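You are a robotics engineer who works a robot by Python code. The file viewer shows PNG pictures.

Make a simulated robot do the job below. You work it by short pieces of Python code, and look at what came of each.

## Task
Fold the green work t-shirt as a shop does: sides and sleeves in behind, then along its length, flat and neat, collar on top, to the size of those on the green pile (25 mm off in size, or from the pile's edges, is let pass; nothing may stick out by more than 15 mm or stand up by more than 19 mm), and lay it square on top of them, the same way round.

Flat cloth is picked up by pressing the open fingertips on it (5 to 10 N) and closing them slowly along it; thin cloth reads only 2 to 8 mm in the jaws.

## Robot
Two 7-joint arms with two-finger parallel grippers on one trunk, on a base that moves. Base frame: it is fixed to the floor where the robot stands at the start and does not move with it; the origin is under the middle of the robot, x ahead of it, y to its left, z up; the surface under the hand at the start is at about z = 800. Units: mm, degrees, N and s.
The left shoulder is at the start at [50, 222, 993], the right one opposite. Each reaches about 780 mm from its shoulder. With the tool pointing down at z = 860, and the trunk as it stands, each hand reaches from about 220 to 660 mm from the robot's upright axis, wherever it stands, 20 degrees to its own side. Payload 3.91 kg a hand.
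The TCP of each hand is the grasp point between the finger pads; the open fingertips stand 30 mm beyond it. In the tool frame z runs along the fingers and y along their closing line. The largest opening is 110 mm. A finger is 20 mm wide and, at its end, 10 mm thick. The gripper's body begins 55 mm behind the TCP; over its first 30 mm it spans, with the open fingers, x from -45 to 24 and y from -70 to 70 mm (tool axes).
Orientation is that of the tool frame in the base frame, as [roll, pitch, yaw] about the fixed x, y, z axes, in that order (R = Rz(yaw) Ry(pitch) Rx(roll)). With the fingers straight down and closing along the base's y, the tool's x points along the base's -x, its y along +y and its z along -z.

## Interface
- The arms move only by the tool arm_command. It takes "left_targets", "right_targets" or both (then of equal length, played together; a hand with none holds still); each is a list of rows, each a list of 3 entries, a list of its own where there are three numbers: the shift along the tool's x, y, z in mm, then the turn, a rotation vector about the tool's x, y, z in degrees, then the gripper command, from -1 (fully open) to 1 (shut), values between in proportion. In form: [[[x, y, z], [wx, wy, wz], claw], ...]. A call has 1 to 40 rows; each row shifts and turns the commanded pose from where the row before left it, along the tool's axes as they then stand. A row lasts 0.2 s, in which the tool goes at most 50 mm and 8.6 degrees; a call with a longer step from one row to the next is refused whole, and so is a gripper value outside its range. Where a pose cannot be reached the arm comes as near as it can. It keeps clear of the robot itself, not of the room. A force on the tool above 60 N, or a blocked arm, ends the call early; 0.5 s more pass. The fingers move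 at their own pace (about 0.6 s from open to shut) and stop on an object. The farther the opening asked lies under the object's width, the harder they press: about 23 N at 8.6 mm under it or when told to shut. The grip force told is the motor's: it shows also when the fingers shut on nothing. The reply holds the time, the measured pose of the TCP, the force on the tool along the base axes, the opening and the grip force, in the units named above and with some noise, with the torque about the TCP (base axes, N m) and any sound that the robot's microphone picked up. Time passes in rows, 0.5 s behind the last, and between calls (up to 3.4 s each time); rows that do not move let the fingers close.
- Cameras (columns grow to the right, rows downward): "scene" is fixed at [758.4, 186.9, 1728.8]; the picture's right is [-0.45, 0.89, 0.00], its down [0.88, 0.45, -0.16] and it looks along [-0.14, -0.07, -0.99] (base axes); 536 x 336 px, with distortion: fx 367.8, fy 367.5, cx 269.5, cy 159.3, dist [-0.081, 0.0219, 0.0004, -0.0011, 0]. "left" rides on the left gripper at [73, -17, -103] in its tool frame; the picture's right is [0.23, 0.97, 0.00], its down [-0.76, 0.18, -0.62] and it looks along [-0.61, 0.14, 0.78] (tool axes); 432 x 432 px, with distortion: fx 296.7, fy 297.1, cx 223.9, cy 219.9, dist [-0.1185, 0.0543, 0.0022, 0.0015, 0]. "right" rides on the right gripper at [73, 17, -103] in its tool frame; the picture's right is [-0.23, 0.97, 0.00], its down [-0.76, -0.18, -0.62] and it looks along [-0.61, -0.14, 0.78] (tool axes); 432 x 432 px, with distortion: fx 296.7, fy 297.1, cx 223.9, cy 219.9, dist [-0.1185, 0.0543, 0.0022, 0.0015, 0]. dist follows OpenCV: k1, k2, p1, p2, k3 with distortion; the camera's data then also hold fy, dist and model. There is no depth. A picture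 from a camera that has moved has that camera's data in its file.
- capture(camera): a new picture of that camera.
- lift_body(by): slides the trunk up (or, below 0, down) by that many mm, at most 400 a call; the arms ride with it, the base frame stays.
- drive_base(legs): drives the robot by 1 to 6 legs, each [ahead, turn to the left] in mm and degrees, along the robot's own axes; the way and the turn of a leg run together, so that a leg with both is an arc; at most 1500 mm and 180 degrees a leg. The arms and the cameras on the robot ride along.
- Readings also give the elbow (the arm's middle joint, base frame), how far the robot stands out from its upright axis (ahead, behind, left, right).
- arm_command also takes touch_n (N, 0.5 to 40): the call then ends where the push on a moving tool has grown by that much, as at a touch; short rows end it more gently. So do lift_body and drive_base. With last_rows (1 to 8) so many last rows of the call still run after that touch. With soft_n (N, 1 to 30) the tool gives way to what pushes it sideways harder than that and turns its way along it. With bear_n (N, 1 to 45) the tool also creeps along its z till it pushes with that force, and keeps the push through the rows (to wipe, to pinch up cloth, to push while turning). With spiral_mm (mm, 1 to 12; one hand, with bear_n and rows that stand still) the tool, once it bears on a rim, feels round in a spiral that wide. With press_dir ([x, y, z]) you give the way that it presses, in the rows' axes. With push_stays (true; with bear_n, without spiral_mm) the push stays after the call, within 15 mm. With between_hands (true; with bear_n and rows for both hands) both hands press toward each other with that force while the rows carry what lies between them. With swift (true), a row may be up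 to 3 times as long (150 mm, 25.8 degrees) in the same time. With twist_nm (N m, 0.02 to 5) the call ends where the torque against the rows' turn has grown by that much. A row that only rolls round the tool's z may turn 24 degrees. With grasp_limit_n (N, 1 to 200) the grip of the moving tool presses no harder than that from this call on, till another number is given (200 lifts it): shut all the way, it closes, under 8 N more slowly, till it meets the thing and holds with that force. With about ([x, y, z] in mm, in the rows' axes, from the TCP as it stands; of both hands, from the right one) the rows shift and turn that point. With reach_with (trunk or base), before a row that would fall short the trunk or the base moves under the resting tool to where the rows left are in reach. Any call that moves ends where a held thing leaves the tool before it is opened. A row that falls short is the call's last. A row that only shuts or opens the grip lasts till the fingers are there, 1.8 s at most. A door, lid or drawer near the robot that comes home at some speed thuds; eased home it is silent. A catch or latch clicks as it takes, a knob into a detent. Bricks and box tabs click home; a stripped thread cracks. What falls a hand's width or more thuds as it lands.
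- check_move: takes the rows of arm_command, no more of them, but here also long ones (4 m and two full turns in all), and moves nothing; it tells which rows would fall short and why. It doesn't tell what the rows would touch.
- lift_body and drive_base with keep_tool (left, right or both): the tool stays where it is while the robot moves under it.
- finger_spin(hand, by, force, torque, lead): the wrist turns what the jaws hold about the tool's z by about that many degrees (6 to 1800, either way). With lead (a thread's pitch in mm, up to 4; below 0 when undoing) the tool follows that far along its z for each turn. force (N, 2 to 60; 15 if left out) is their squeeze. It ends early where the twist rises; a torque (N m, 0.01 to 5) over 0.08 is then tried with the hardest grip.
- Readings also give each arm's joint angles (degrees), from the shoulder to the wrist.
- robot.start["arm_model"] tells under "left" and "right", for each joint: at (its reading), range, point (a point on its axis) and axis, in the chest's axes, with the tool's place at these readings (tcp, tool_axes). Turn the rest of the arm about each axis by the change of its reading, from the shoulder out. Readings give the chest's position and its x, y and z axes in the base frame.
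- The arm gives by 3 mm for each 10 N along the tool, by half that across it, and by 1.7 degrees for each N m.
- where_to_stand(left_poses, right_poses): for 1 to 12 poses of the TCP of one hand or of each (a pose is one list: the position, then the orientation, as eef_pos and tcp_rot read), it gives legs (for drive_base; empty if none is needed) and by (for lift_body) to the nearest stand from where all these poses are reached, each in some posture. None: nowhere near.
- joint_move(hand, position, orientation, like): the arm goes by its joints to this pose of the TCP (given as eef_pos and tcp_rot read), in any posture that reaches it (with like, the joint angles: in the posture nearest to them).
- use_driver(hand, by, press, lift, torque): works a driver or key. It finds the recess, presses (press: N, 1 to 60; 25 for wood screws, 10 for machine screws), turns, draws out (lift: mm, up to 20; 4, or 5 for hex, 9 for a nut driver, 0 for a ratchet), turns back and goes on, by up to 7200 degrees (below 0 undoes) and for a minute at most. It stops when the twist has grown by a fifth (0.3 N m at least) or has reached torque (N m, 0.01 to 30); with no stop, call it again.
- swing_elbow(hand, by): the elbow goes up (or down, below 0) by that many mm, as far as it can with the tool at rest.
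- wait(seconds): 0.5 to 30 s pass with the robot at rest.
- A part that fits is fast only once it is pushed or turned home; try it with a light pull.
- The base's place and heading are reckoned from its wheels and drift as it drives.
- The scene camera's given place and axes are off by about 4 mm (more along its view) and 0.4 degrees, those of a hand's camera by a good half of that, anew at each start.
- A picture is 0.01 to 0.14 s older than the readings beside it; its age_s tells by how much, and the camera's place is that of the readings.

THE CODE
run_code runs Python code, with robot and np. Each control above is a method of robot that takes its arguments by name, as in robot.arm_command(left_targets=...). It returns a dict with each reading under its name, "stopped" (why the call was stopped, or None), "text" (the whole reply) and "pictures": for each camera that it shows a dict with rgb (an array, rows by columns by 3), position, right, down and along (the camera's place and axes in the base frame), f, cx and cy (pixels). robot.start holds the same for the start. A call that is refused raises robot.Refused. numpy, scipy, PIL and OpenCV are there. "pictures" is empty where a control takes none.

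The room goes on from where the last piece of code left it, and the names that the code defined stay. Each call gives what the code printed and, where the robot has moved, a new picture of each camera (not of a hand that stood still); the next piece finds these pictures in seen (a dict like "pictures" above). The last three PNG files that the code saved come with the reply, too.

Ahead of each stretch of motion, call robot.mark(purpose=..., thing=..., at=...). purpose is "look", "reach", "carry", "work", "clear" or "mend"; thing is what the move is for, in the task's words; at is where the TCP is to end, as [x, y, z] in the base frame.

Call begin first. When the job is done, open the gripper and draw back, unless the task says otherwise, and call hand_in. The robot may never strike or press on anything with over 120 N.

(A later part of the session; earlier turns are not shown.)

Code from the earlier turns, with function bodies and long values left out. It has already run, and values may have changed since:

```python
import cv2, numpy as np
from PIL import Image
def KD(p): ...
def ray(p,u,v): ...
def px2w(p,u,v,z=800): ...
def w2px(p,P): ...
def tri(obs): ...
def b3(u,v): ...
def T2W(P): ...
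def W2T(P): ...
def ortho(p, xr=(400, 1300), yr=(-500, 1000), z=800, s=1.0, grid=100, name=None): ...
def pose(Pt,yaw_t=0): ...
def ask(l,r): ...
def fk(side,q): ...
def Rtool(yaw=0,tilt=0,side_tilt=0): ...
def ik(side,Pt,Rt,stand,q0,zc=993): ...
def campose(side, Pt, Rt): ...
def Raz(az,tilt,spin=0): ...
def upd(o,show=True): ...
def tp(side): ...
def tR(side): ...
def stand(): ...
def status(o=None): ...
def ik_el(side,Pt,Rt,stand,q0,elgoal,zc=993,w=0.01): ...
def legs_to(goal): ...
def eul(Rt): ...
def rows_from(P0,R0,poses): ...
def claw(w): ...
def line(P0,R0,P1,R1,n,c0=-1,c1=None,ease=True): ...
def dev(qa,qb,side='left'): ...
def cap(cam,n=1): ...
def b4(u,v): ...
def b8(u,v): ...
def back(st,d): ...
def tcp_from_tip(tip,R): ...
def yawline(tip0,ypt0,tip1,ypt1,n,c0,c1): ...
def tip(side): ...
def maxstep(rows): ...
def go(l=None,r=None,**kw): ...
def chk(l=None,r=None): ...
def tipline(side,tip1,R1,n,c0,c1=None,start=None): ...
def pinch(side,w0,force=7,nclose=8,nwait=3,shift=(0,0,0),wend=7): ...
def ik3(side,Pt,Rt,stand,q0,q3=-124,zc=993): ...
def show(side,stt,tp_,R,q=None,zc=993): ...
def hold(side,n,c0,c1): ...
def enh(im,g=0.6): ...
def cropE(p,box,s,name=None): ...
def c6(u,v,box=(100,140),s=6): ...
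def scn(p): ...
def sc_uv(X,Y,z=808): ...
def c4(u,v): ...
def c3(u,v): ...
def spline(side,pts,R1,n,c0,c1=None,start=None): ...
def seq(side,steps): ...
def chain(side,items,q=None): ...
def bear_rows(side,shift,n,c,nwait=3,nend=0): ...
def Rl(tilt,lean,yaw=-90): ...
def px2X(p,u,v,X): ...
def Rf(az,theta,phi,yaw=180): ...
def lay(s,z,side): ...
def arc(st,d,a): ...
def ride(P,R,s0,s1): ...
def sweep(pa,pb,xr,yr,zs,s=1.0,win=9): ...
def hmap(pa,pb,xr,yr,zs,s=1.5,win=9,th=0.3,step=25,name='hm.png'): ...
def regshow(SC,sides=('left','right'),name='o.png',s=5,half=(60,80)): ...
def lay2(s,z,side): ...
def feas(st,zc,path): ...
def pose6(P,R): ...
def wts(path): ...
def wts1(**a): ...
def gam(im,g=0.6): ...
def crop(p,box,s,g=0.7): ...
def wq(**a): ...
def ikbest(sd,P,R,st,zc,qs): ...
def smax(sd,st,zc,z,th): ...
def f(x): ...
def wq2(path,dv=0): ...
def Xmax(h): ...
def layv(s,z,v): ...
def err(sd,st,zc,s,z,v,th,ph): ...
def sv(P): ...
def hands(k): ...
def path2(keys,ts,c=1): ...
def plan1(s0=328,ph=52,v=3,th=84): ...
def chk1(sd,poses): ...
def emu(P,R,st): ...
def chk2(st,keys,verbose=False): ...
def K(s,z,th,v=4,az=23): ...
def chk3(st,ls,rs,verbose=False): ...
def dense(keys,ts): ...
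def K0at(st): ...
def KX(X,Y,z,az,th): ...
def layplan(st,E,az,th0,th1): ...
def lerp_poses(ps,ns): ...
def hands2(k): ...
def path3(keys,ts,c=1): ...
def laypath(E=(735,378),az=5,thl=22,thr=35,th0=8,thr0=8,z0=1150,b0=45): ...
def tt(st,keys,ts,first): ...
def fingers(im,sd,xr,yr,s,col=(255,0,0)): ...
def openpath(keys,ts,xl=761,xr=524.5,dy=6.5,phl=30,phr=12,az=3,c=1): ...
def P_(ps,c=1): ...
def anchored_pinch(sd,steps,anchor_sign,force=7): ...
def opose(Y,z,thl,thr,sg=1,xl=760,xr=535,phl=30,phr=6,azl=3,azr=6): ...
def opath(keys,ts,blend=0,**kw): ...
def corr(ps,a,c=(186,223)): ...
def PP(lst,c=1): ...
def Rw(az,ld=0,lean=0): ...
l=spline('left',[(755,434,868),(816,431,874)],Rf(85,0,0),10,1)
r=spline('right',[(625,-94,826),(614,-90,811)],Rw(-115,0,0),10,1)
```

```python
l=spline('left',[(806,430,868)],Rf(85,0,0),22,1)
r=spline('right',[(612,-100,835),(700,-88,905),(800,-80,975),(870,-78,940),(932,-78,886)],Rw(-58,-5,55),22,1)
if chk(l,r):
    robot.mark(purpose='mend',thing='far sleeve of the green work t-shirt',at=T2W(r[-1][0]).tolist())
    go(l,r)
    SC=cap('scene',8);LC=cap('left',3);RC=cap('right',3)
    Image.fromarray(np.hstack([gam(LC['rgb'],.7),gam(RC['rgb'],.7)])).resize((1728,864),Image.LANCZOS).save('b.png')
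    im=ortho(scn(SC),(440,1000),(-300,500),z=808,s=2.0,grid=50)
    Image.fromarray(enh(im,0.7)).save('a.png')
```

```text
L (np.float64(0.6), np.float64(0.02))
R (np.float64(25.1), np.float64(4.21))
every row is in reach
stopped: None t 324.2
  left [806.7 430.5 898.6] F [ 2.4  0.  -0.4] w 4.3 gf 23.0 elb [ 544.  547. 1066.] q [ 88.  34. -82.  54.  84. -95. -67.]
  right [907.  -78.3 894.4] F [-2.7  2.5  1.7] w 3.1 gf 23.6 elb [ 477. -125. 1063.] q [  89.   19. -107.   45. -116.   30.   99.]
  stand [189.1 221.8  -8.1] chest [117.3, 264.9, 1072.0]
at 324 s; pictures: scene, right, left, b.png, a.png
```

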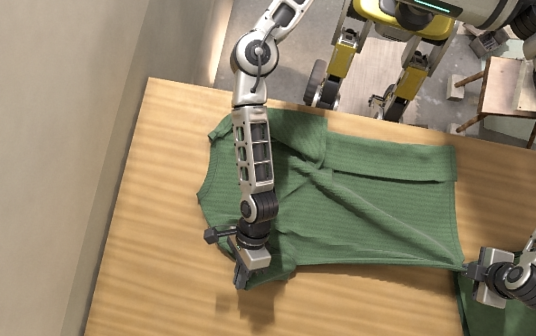

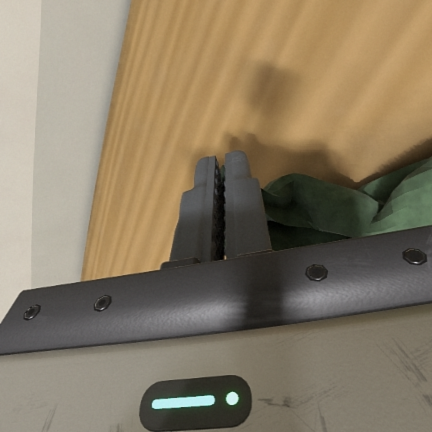

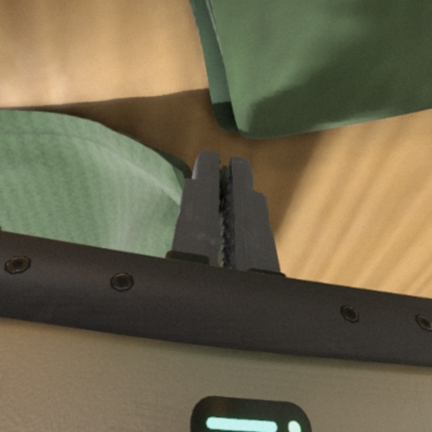

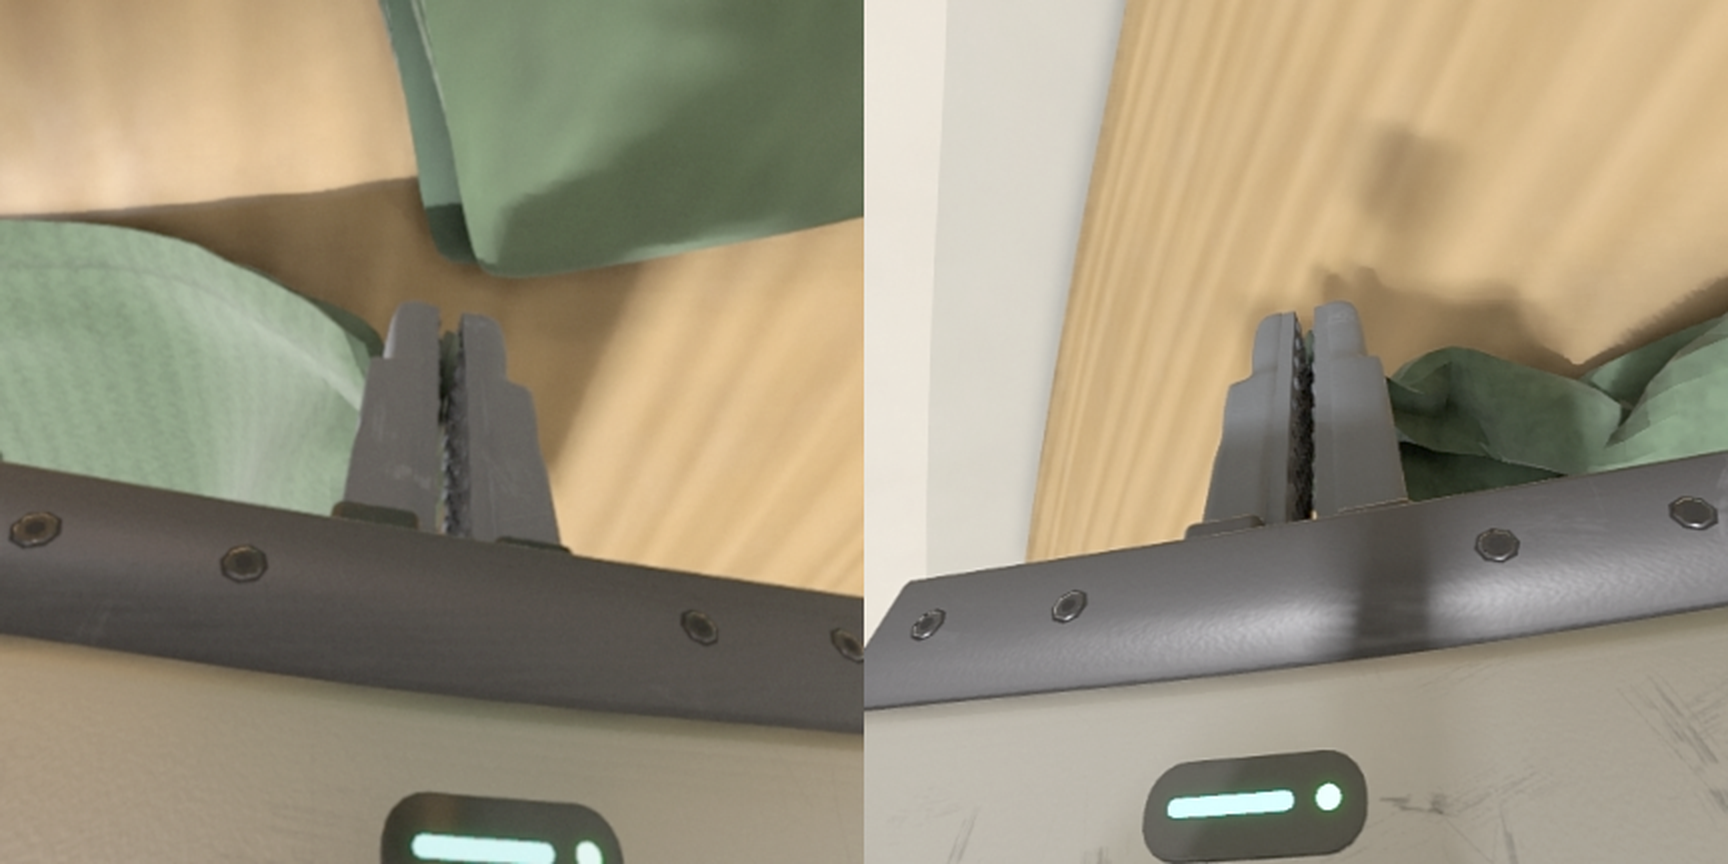

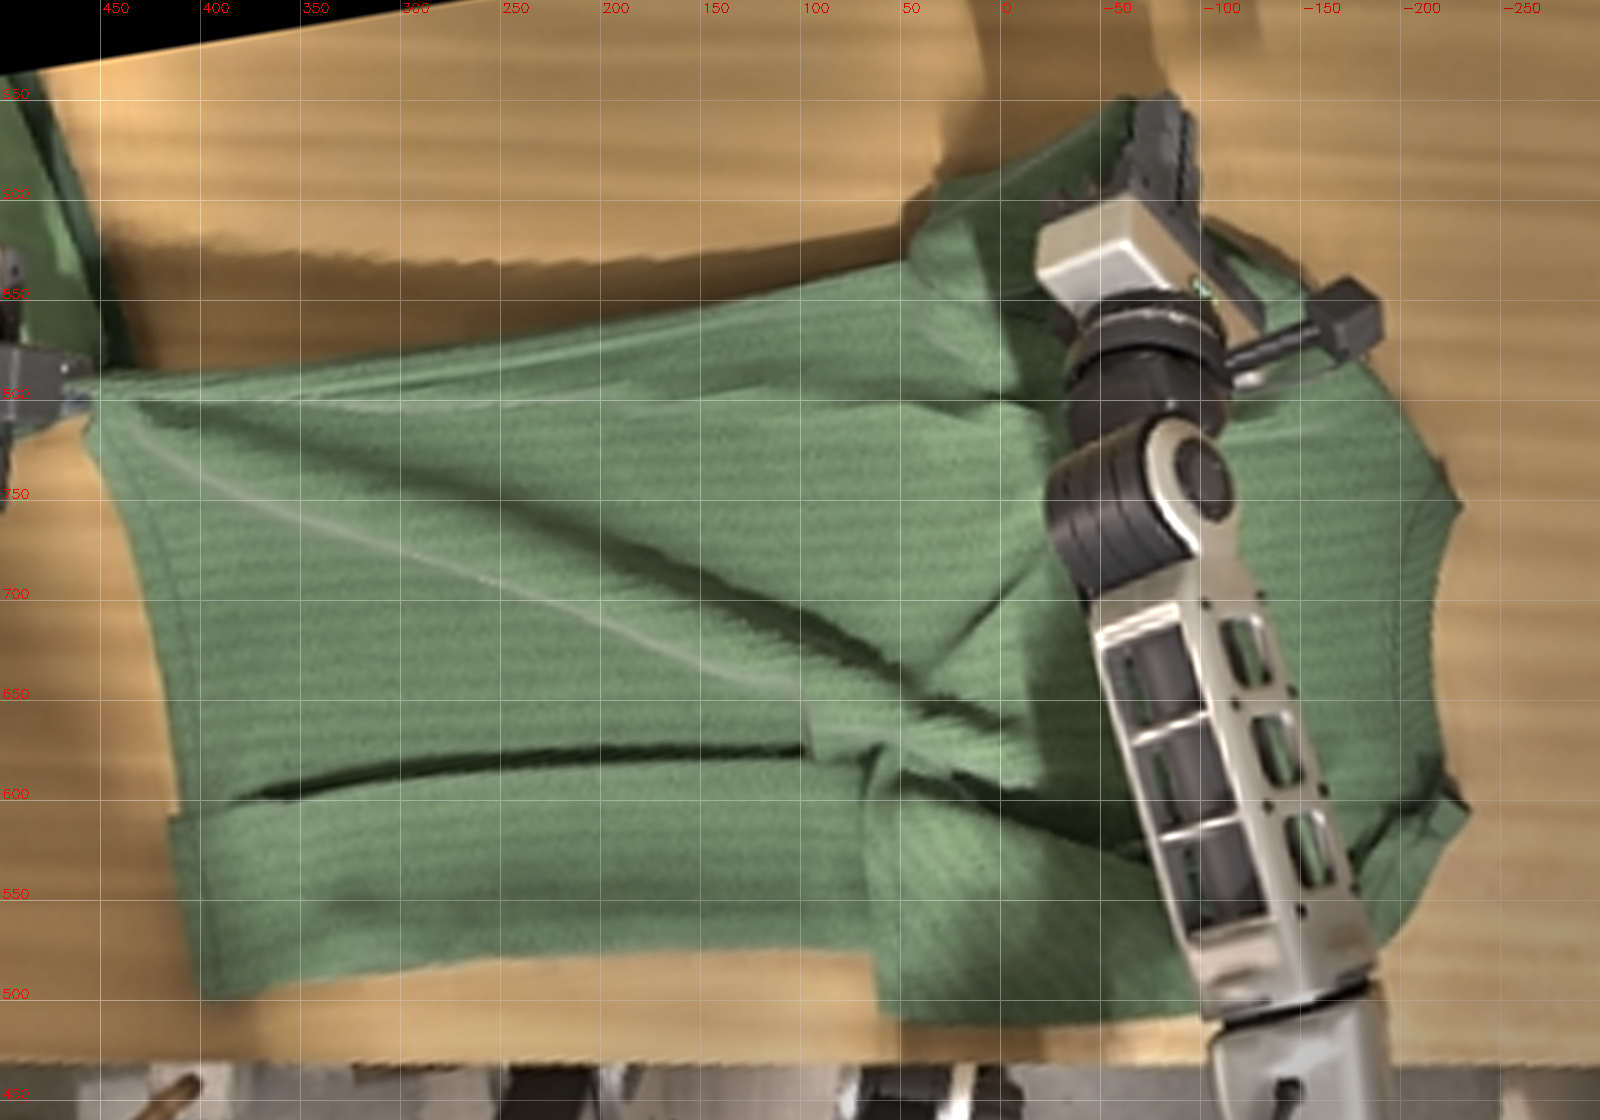

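```python
RL=Rf(85,0,2)
l=seq('left',[((810,418,830),RL,3,0),((810,414,804.5),RL,4,0),((810,414,804.5),RL,3,20),((810.7,422,806.5),RL,3,20),((810.7,422,806.5),RL,4,0),((810.7,422,806.5),RL,1,0)])
if chk(l):
    robot.mark(purpose='mend',thing='far hem corner of the green work t-shirt',at=T2W(l[-1][0]).tolist())
    go(l[:13])
    LC=cap('left',4);SC=cap('scene',6)
    Image.fromarray(gam(LC['rgb'],.6)).crop((60,60,380,300)).resize((1440,1080),Image.LANCZOS).save('b.png')
    im=ortho(scn(SC),(640,940),(200,500),z=808,s=3.5,grid=50)
    Image.fromarray(enh(im,0.7)).save('a.png')
```

```text
L (np.float64(13.7), np.float64(0.61))
every row is in reach
stopped: None t 332.3
  left [810.5 420.1 836.2] F [ 2.  -1.  -2.2] w 19.5 gf 0.1 elb [ 548.  533. 1041.] q [ 82.  31. -84.  52.  82. -88. -67.]
  right [906.9 -78.9 894.5] F [-1.7  3.   1.6] w 3.1 gf 22.4 elb [ 477. -125. 1064.] q [  89.   19. -107.   45. -115.   30.   99.]
  stand [189.  221.7  -8.1] chest [117.3, 264.8, 1073.3]
at 332 s; pictures: scene, left, b.png, a.png
```

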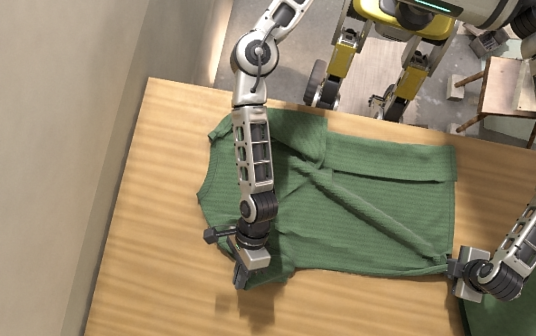

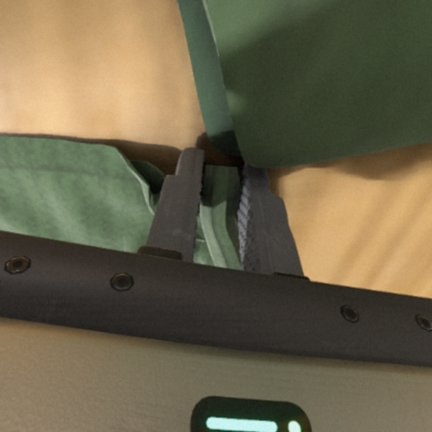

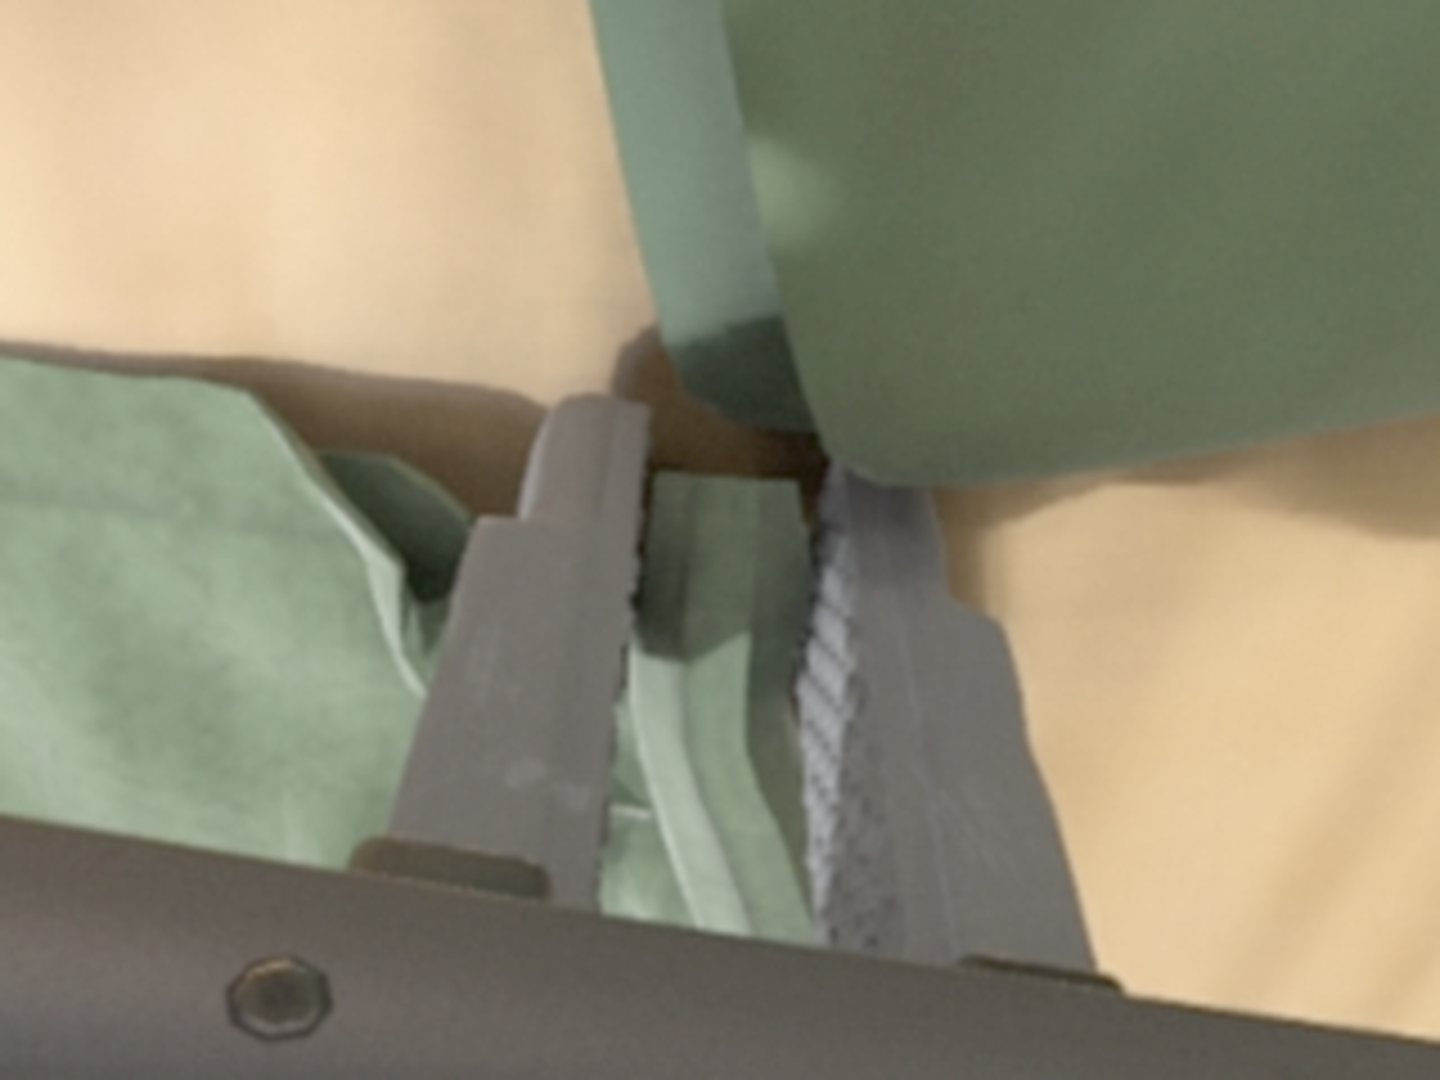

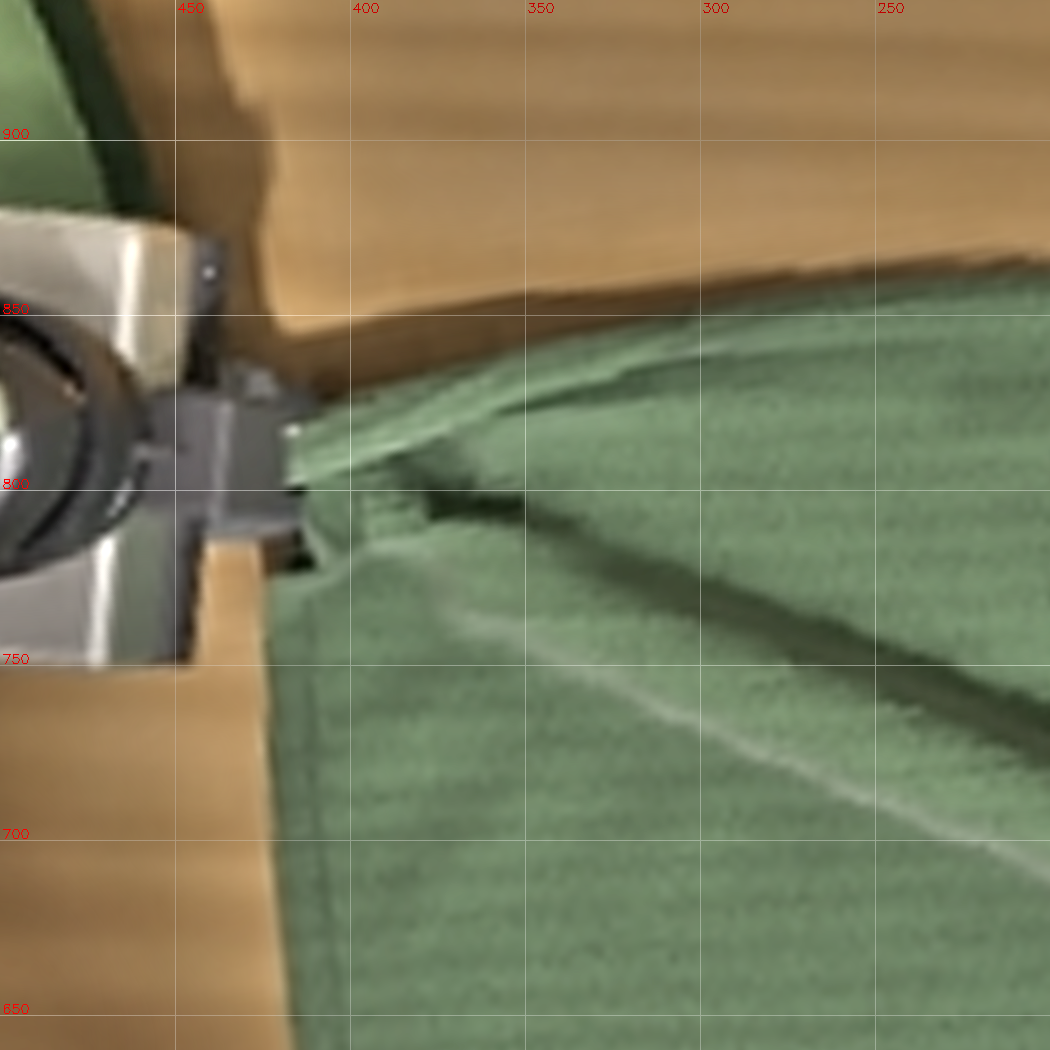

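```python
for z in (808,815,822): print(z,W2T(px2w(LC,60+725/4.5,60+477/4.5,z)).round(1))
RL=tR('left');t=tip('left')
l=seq('left',[((810.7,421,807),RL,4,0),((810.7,421,807),RL,1,0)])
l+=spline('left',[(835,420,830),(868,420,850)],Rw(85,0,22),8,1,start=(np.array([810.7,421,807]),RL))
if chk(l):
    robot.mark(purpose='mend',thing='far hem corner of the green work t-shirt',at=T2W(l[-1][0]).tolist())
    go(l)
    LC=cap('left',4);SC=cap('scene',6)
    Image.fromarray(gam(LC['rgb'],.6)).crop((0,40,380,300)).resize((1520,1040),Image.LANCZOS).save('b.png')
    im=ortho(scn(SC),(440,1000),(-300,500),z=808,s=2.0,grid=50)
    Image.fromarray(enh(im,0.7)).save('a.png')
```

```text
808 [808.4 424.4 808. ]
815 [808.  427.9 815. ]
822 [807.5 431.4 822. ]
L (np.float64(9.2), np.float64(3.27))
every row is in reach
stopped: stopped in row 3 (left hand): the held thing left the tool; the commanded pose is now the measured one t 333.5
  left [810.1 420.6 837.5] F [ 2.1 -0.4 -1.2] w 5.9 gf 1.9 elb [ 547.  536. 1041.] q [ 83.  32. -84.  53.  82. -88. -66.]
  right [906.9 -78.9 894.5] F [-1.6  3.   1.9] w 3.1 gf 23.3 elb [ 477. -125. 1064.] q [  89.   19. -107.   45. -115.   30.   99.]
  stand [189.1 221.8  -8.1] chest [117.2, 264.9, 1073.3]
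at 334 s; pictures: scene, left, b.png, a.png
```

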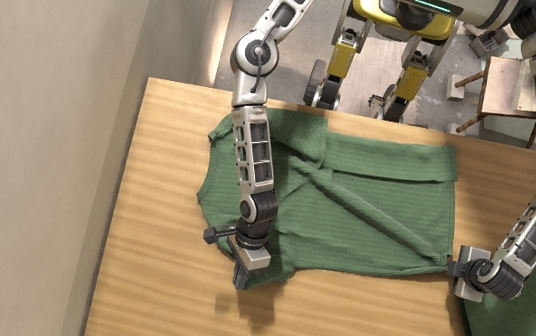

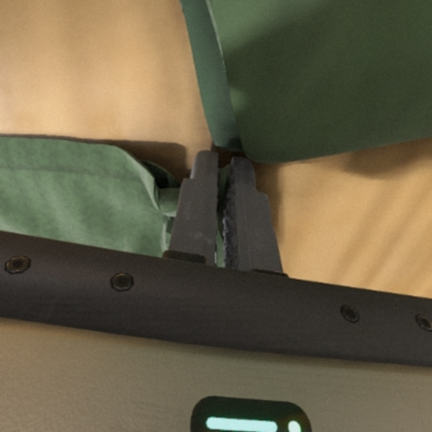

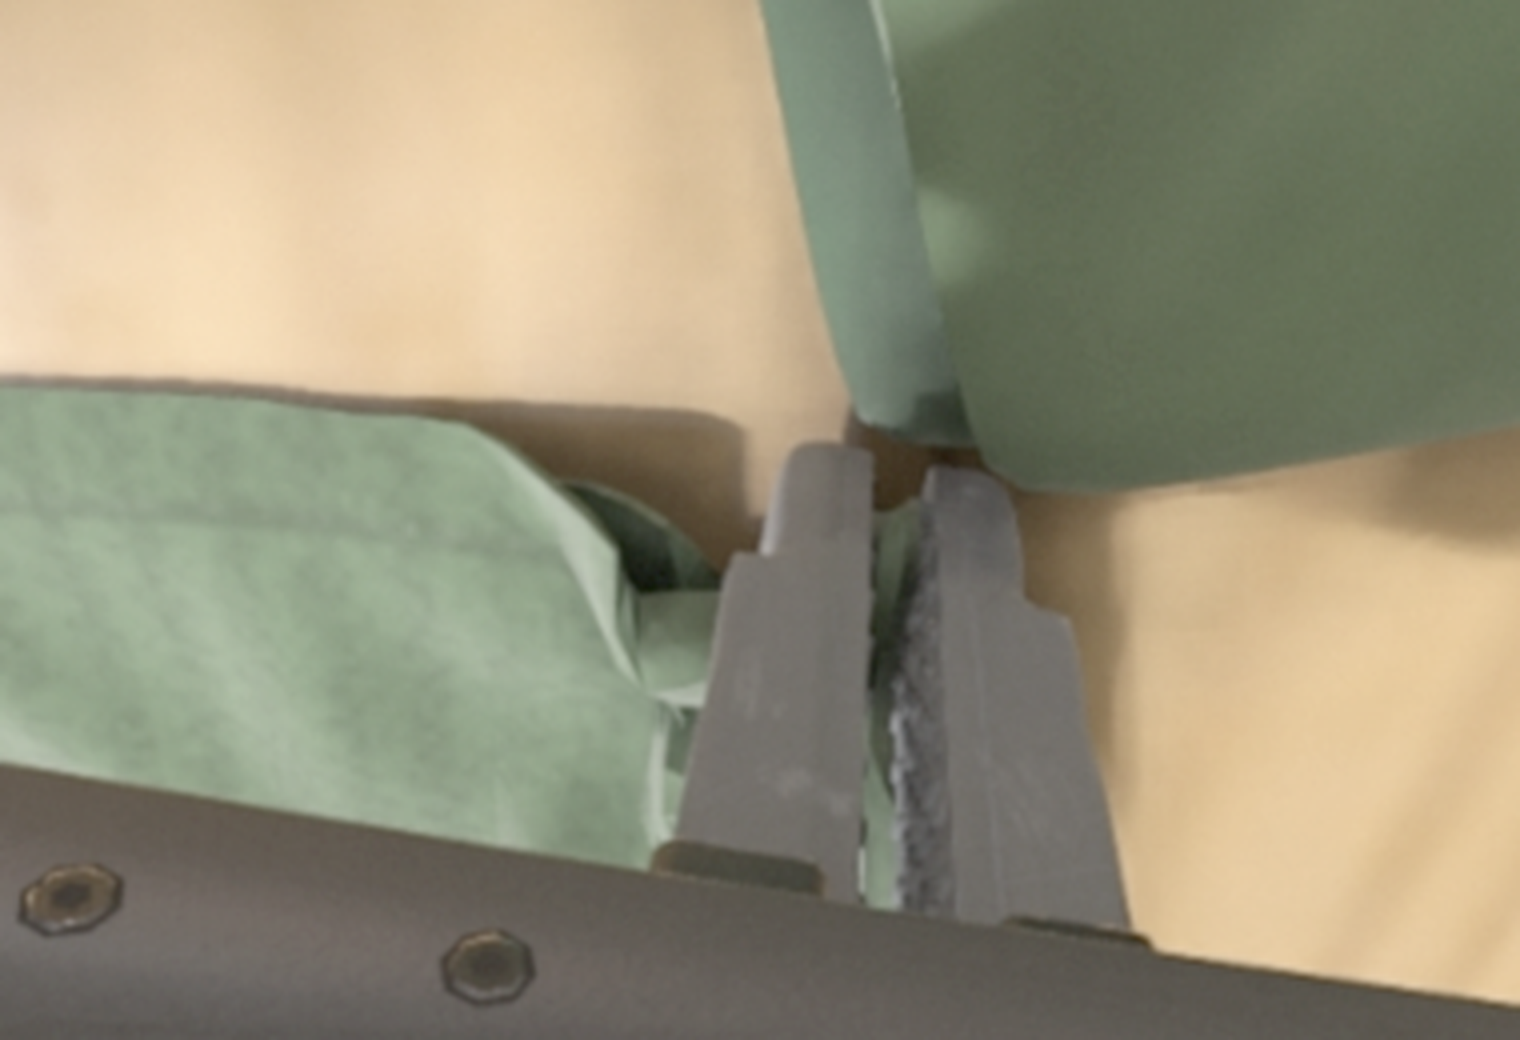

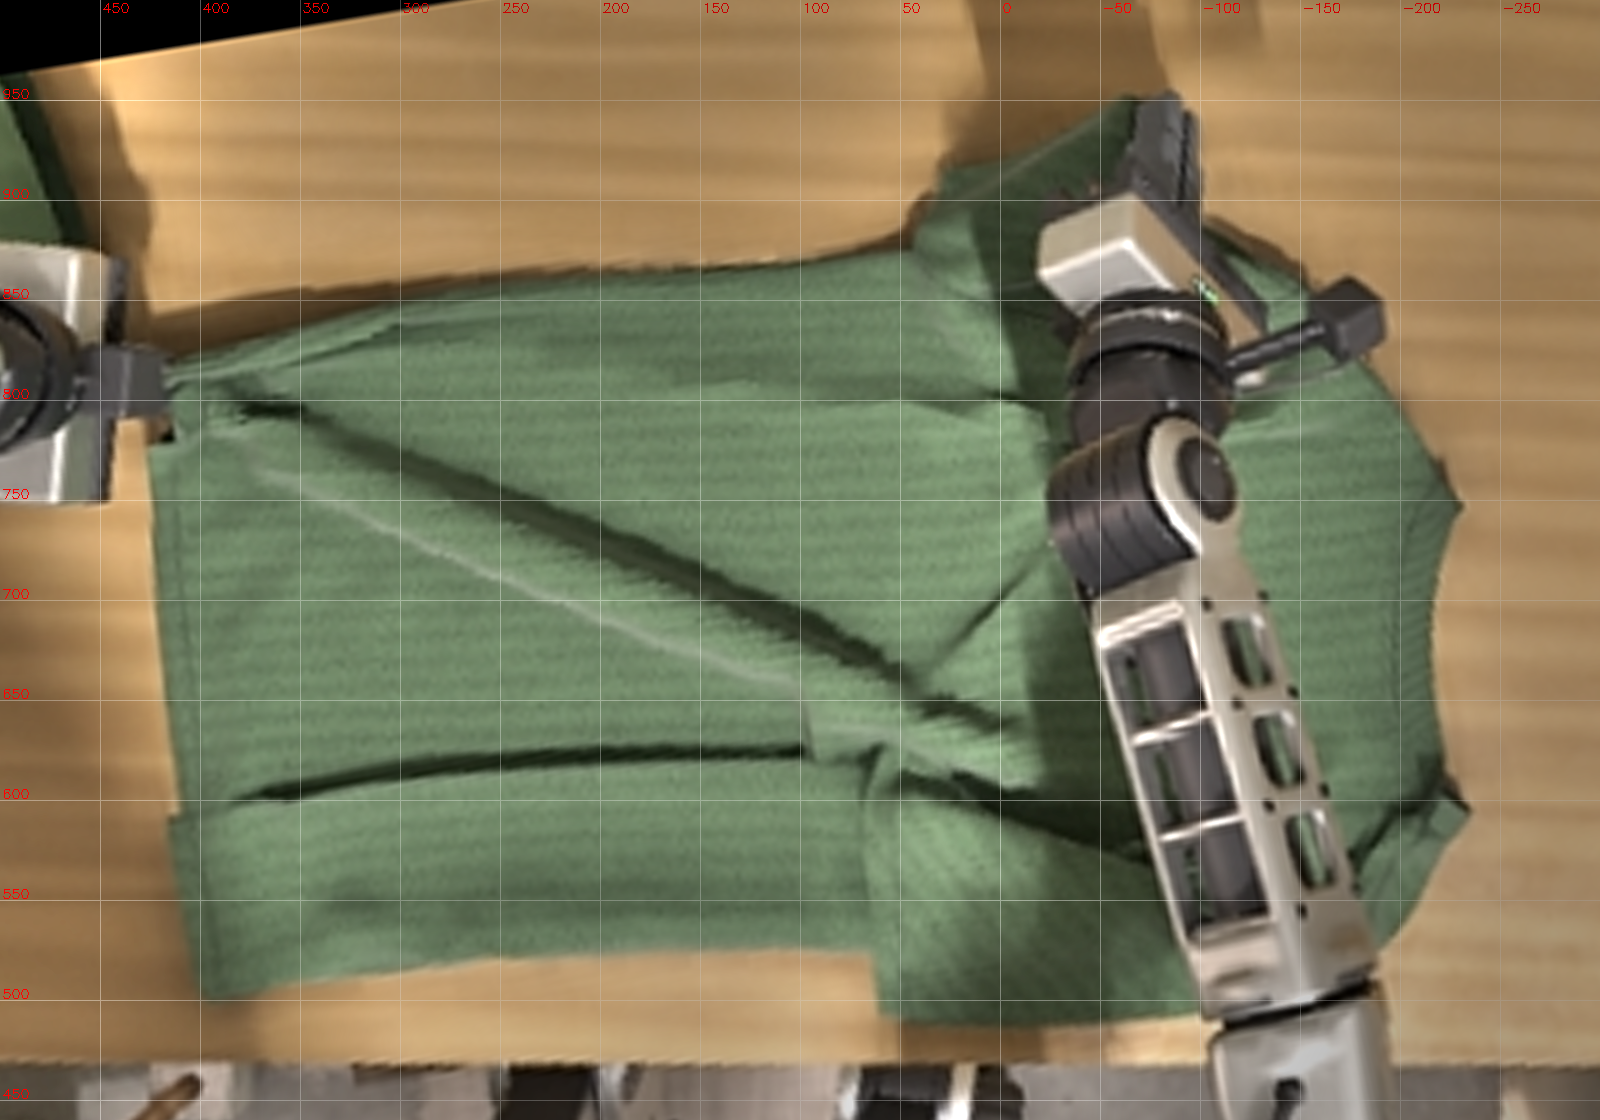

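```python
RL=tR('left');t=tip('left')
l=P_([(t,RL)]*3)+spline('left',[(835,420,830),(868,420,850)],Rw(85,0,22),8,1)
go(l)
LC=cap('left',4);SC=cap('scene',6)
Image.fromarray(gam(LC['rgb'],.6)).crop((0,40,380,300)).resize((1520,1040),Image.LANCZOS).save('b.png')
im=ortho(scn(SC),(440,1000),(-300,500),z=808,s=2.0,grid=50)
Image.fromarray(enh(im,0.7)).save('a.png')
```

```text
stopped: None t 336.5
  left [856.6 419.8 878.1] F [-0.  -2.3 -1.4] w 3.9 gf 22.4 elb [ 535.  564. 1049.] q [ 84.  38. -82.  64.  71. -73. -59.]
  right [906.9 -79.  894.5] F [-1.8  3.2  1.8] w 3.1 gf 23.0 elb [ 477. -125. 1064.] q [  89.   19. -107.   45. -115.   30.   99.]
  stand [189.1 221.8  -8.1] chest [117.2, 264.8, 1073.3]
at 337 s; pictures: scene, left, b.png, a.png
```

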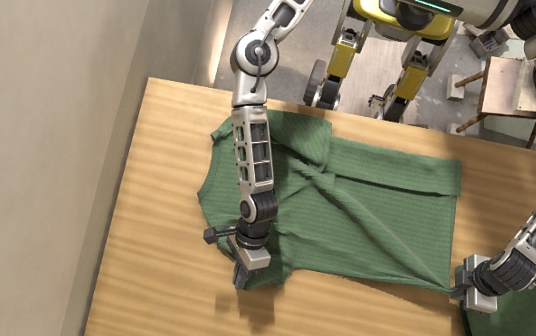

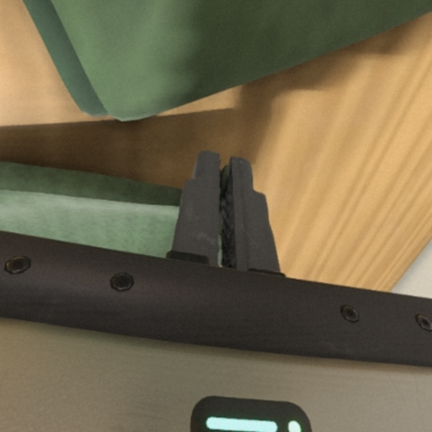

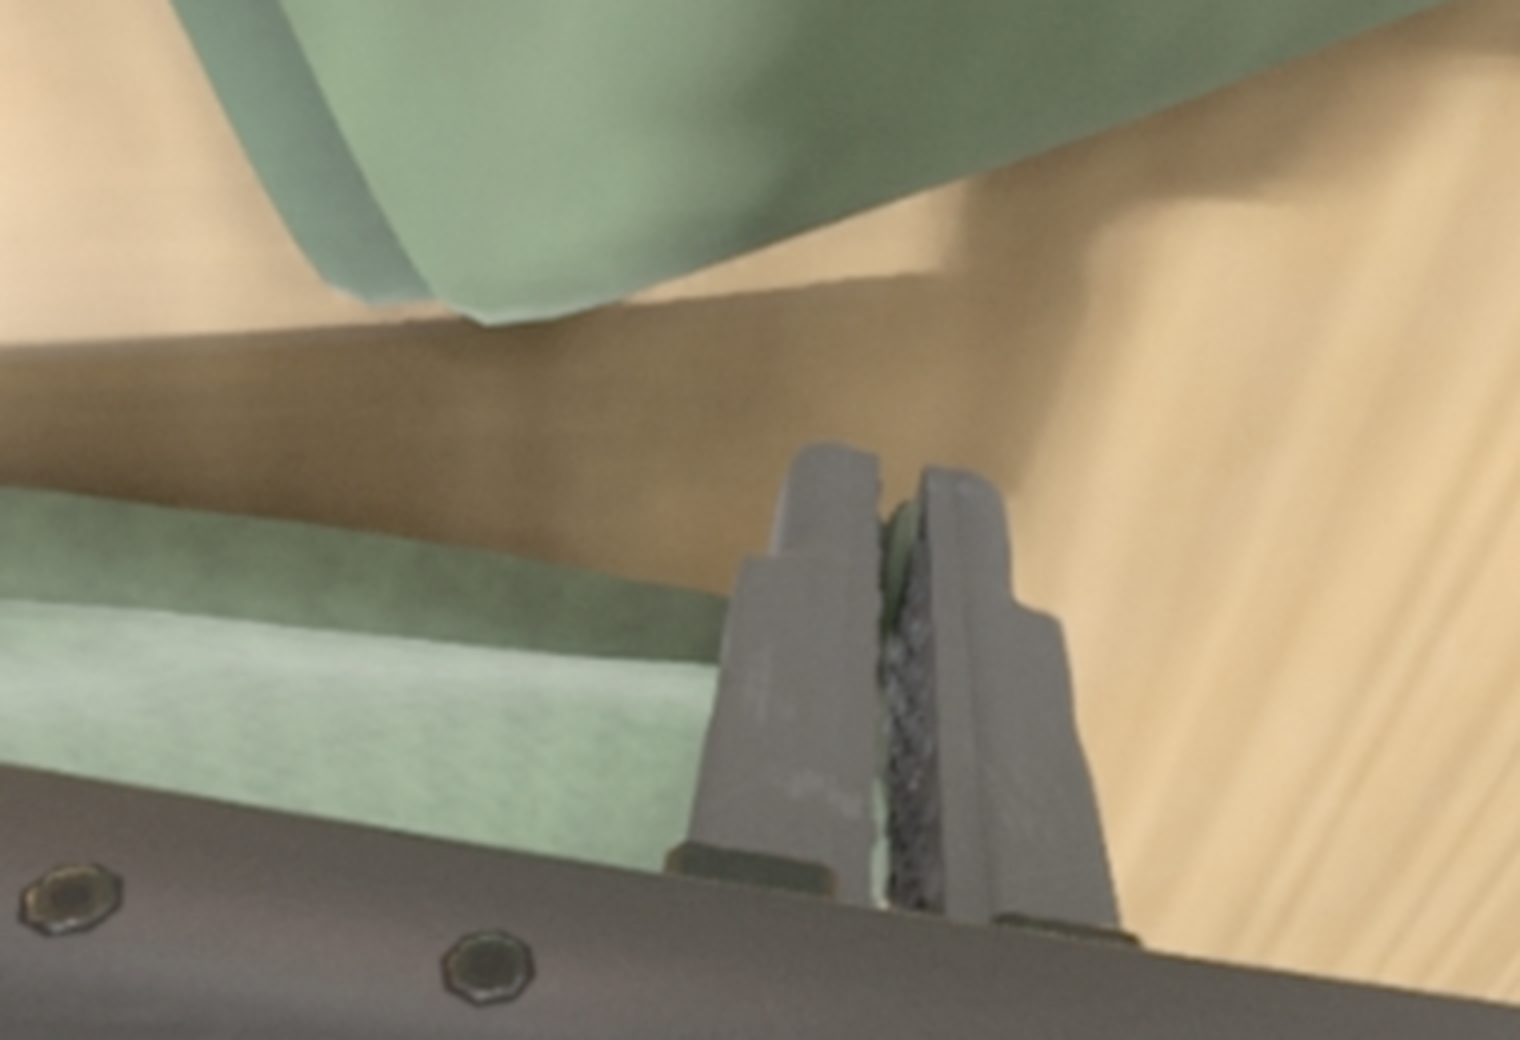

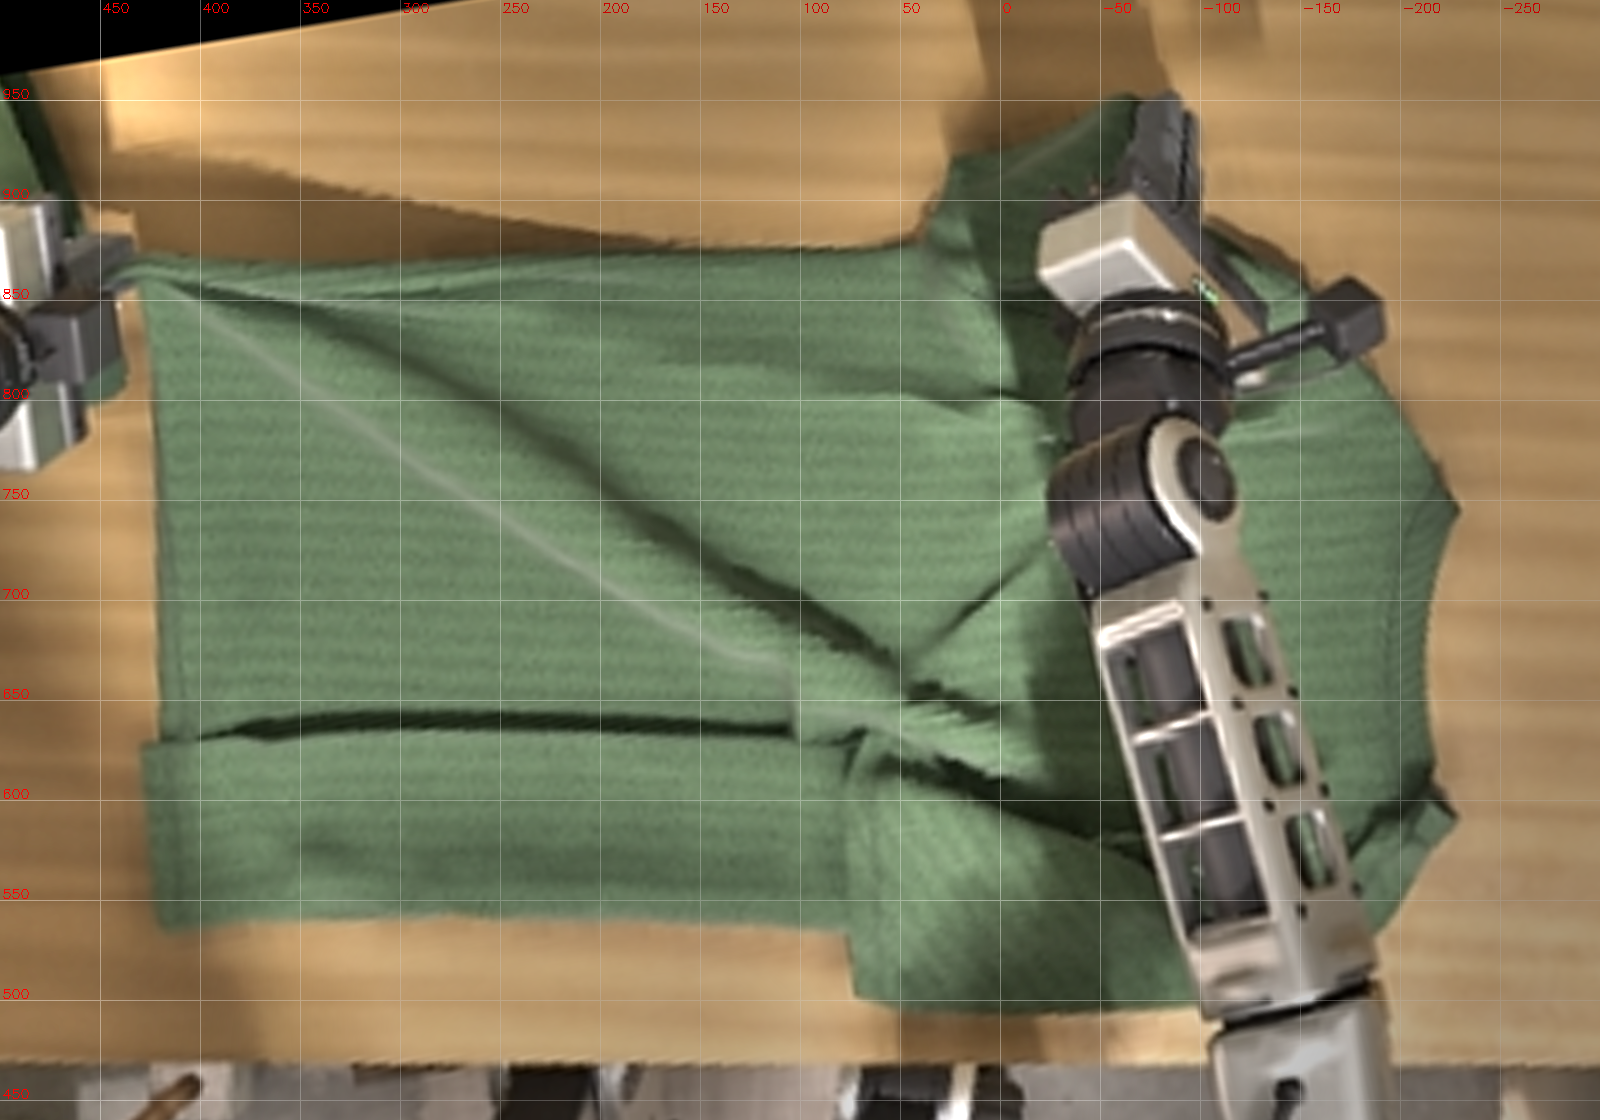

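```python
robot.mark(purpose='work',thing='far sleeve of the green work t-shirt',at=T2W(np.array([960,-92,865.])).tolist())
upd(robot.drive_base(legs=[[45,0]],keep_tool='left'))
t=tip('right');print(t.round(1),tip('left').round(1))
r=spline('right',[(990,-96,846)],Rw(-56,-5,56),6,1)
l=spline('left',[(868,428,852)],tR('left'),6,1)
if chk(l,r):
    go(l,r)
SC=cap('scene',8);RC=cap('right',3)
im=ortho(scn(SC),(440,1040),(-300,500),z=808,s=2.0,grid=50)
Image.fromarray(enh(im,0.7)).save('a.png')
```

```text
stopped: None t 338.4
  left [855.7 419.8 877.4] F [ 2.2 -0.7 -1.8] w 3.9 gf 23.4 elb [ 557.  597. 1047.] q [ 82.  46. -82.  81.  69. -75. -51.]
  right [951.1 -85.  894.7] F [-2.5  4.2  1. ] w 3.1 gf 22.7 elb [ 522. -132. 1064.] q [  89.   19. -107.   45. -115.   30.   99.]
  stand [229.5 219.   -8.1] chest [161.4, 271.3, 1073.4]
[975.5 -87.4 877.3] [867.  419.9 849.6]
L (np.float64(1.7), np.float64(0.0))
R (np.float64(7.1), np.float64(0.43))
every row is in reach
stopped: None t 340.0
  left [856.8 428.3 879.3] F [ 1.9 -0.5 -0.7] w 3.9 gf 23.2 elb [ 554.  601. 1048.] q [ 82.  47. -82.  80.  70. -75. -52.]
  right [965.3 -93.8 862.1] F [-4.   2.4  1.6] w 3.1 gf 22.9 elb [ 528. -107. 1035.] q [  84.   14. -105.   32. -110.   24.   88.]
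  stand [229.5 219.   -8.1] chest [161.7, 271.4, 1073.4]
at 340 s; pictures: scene, right, left, a.png
```

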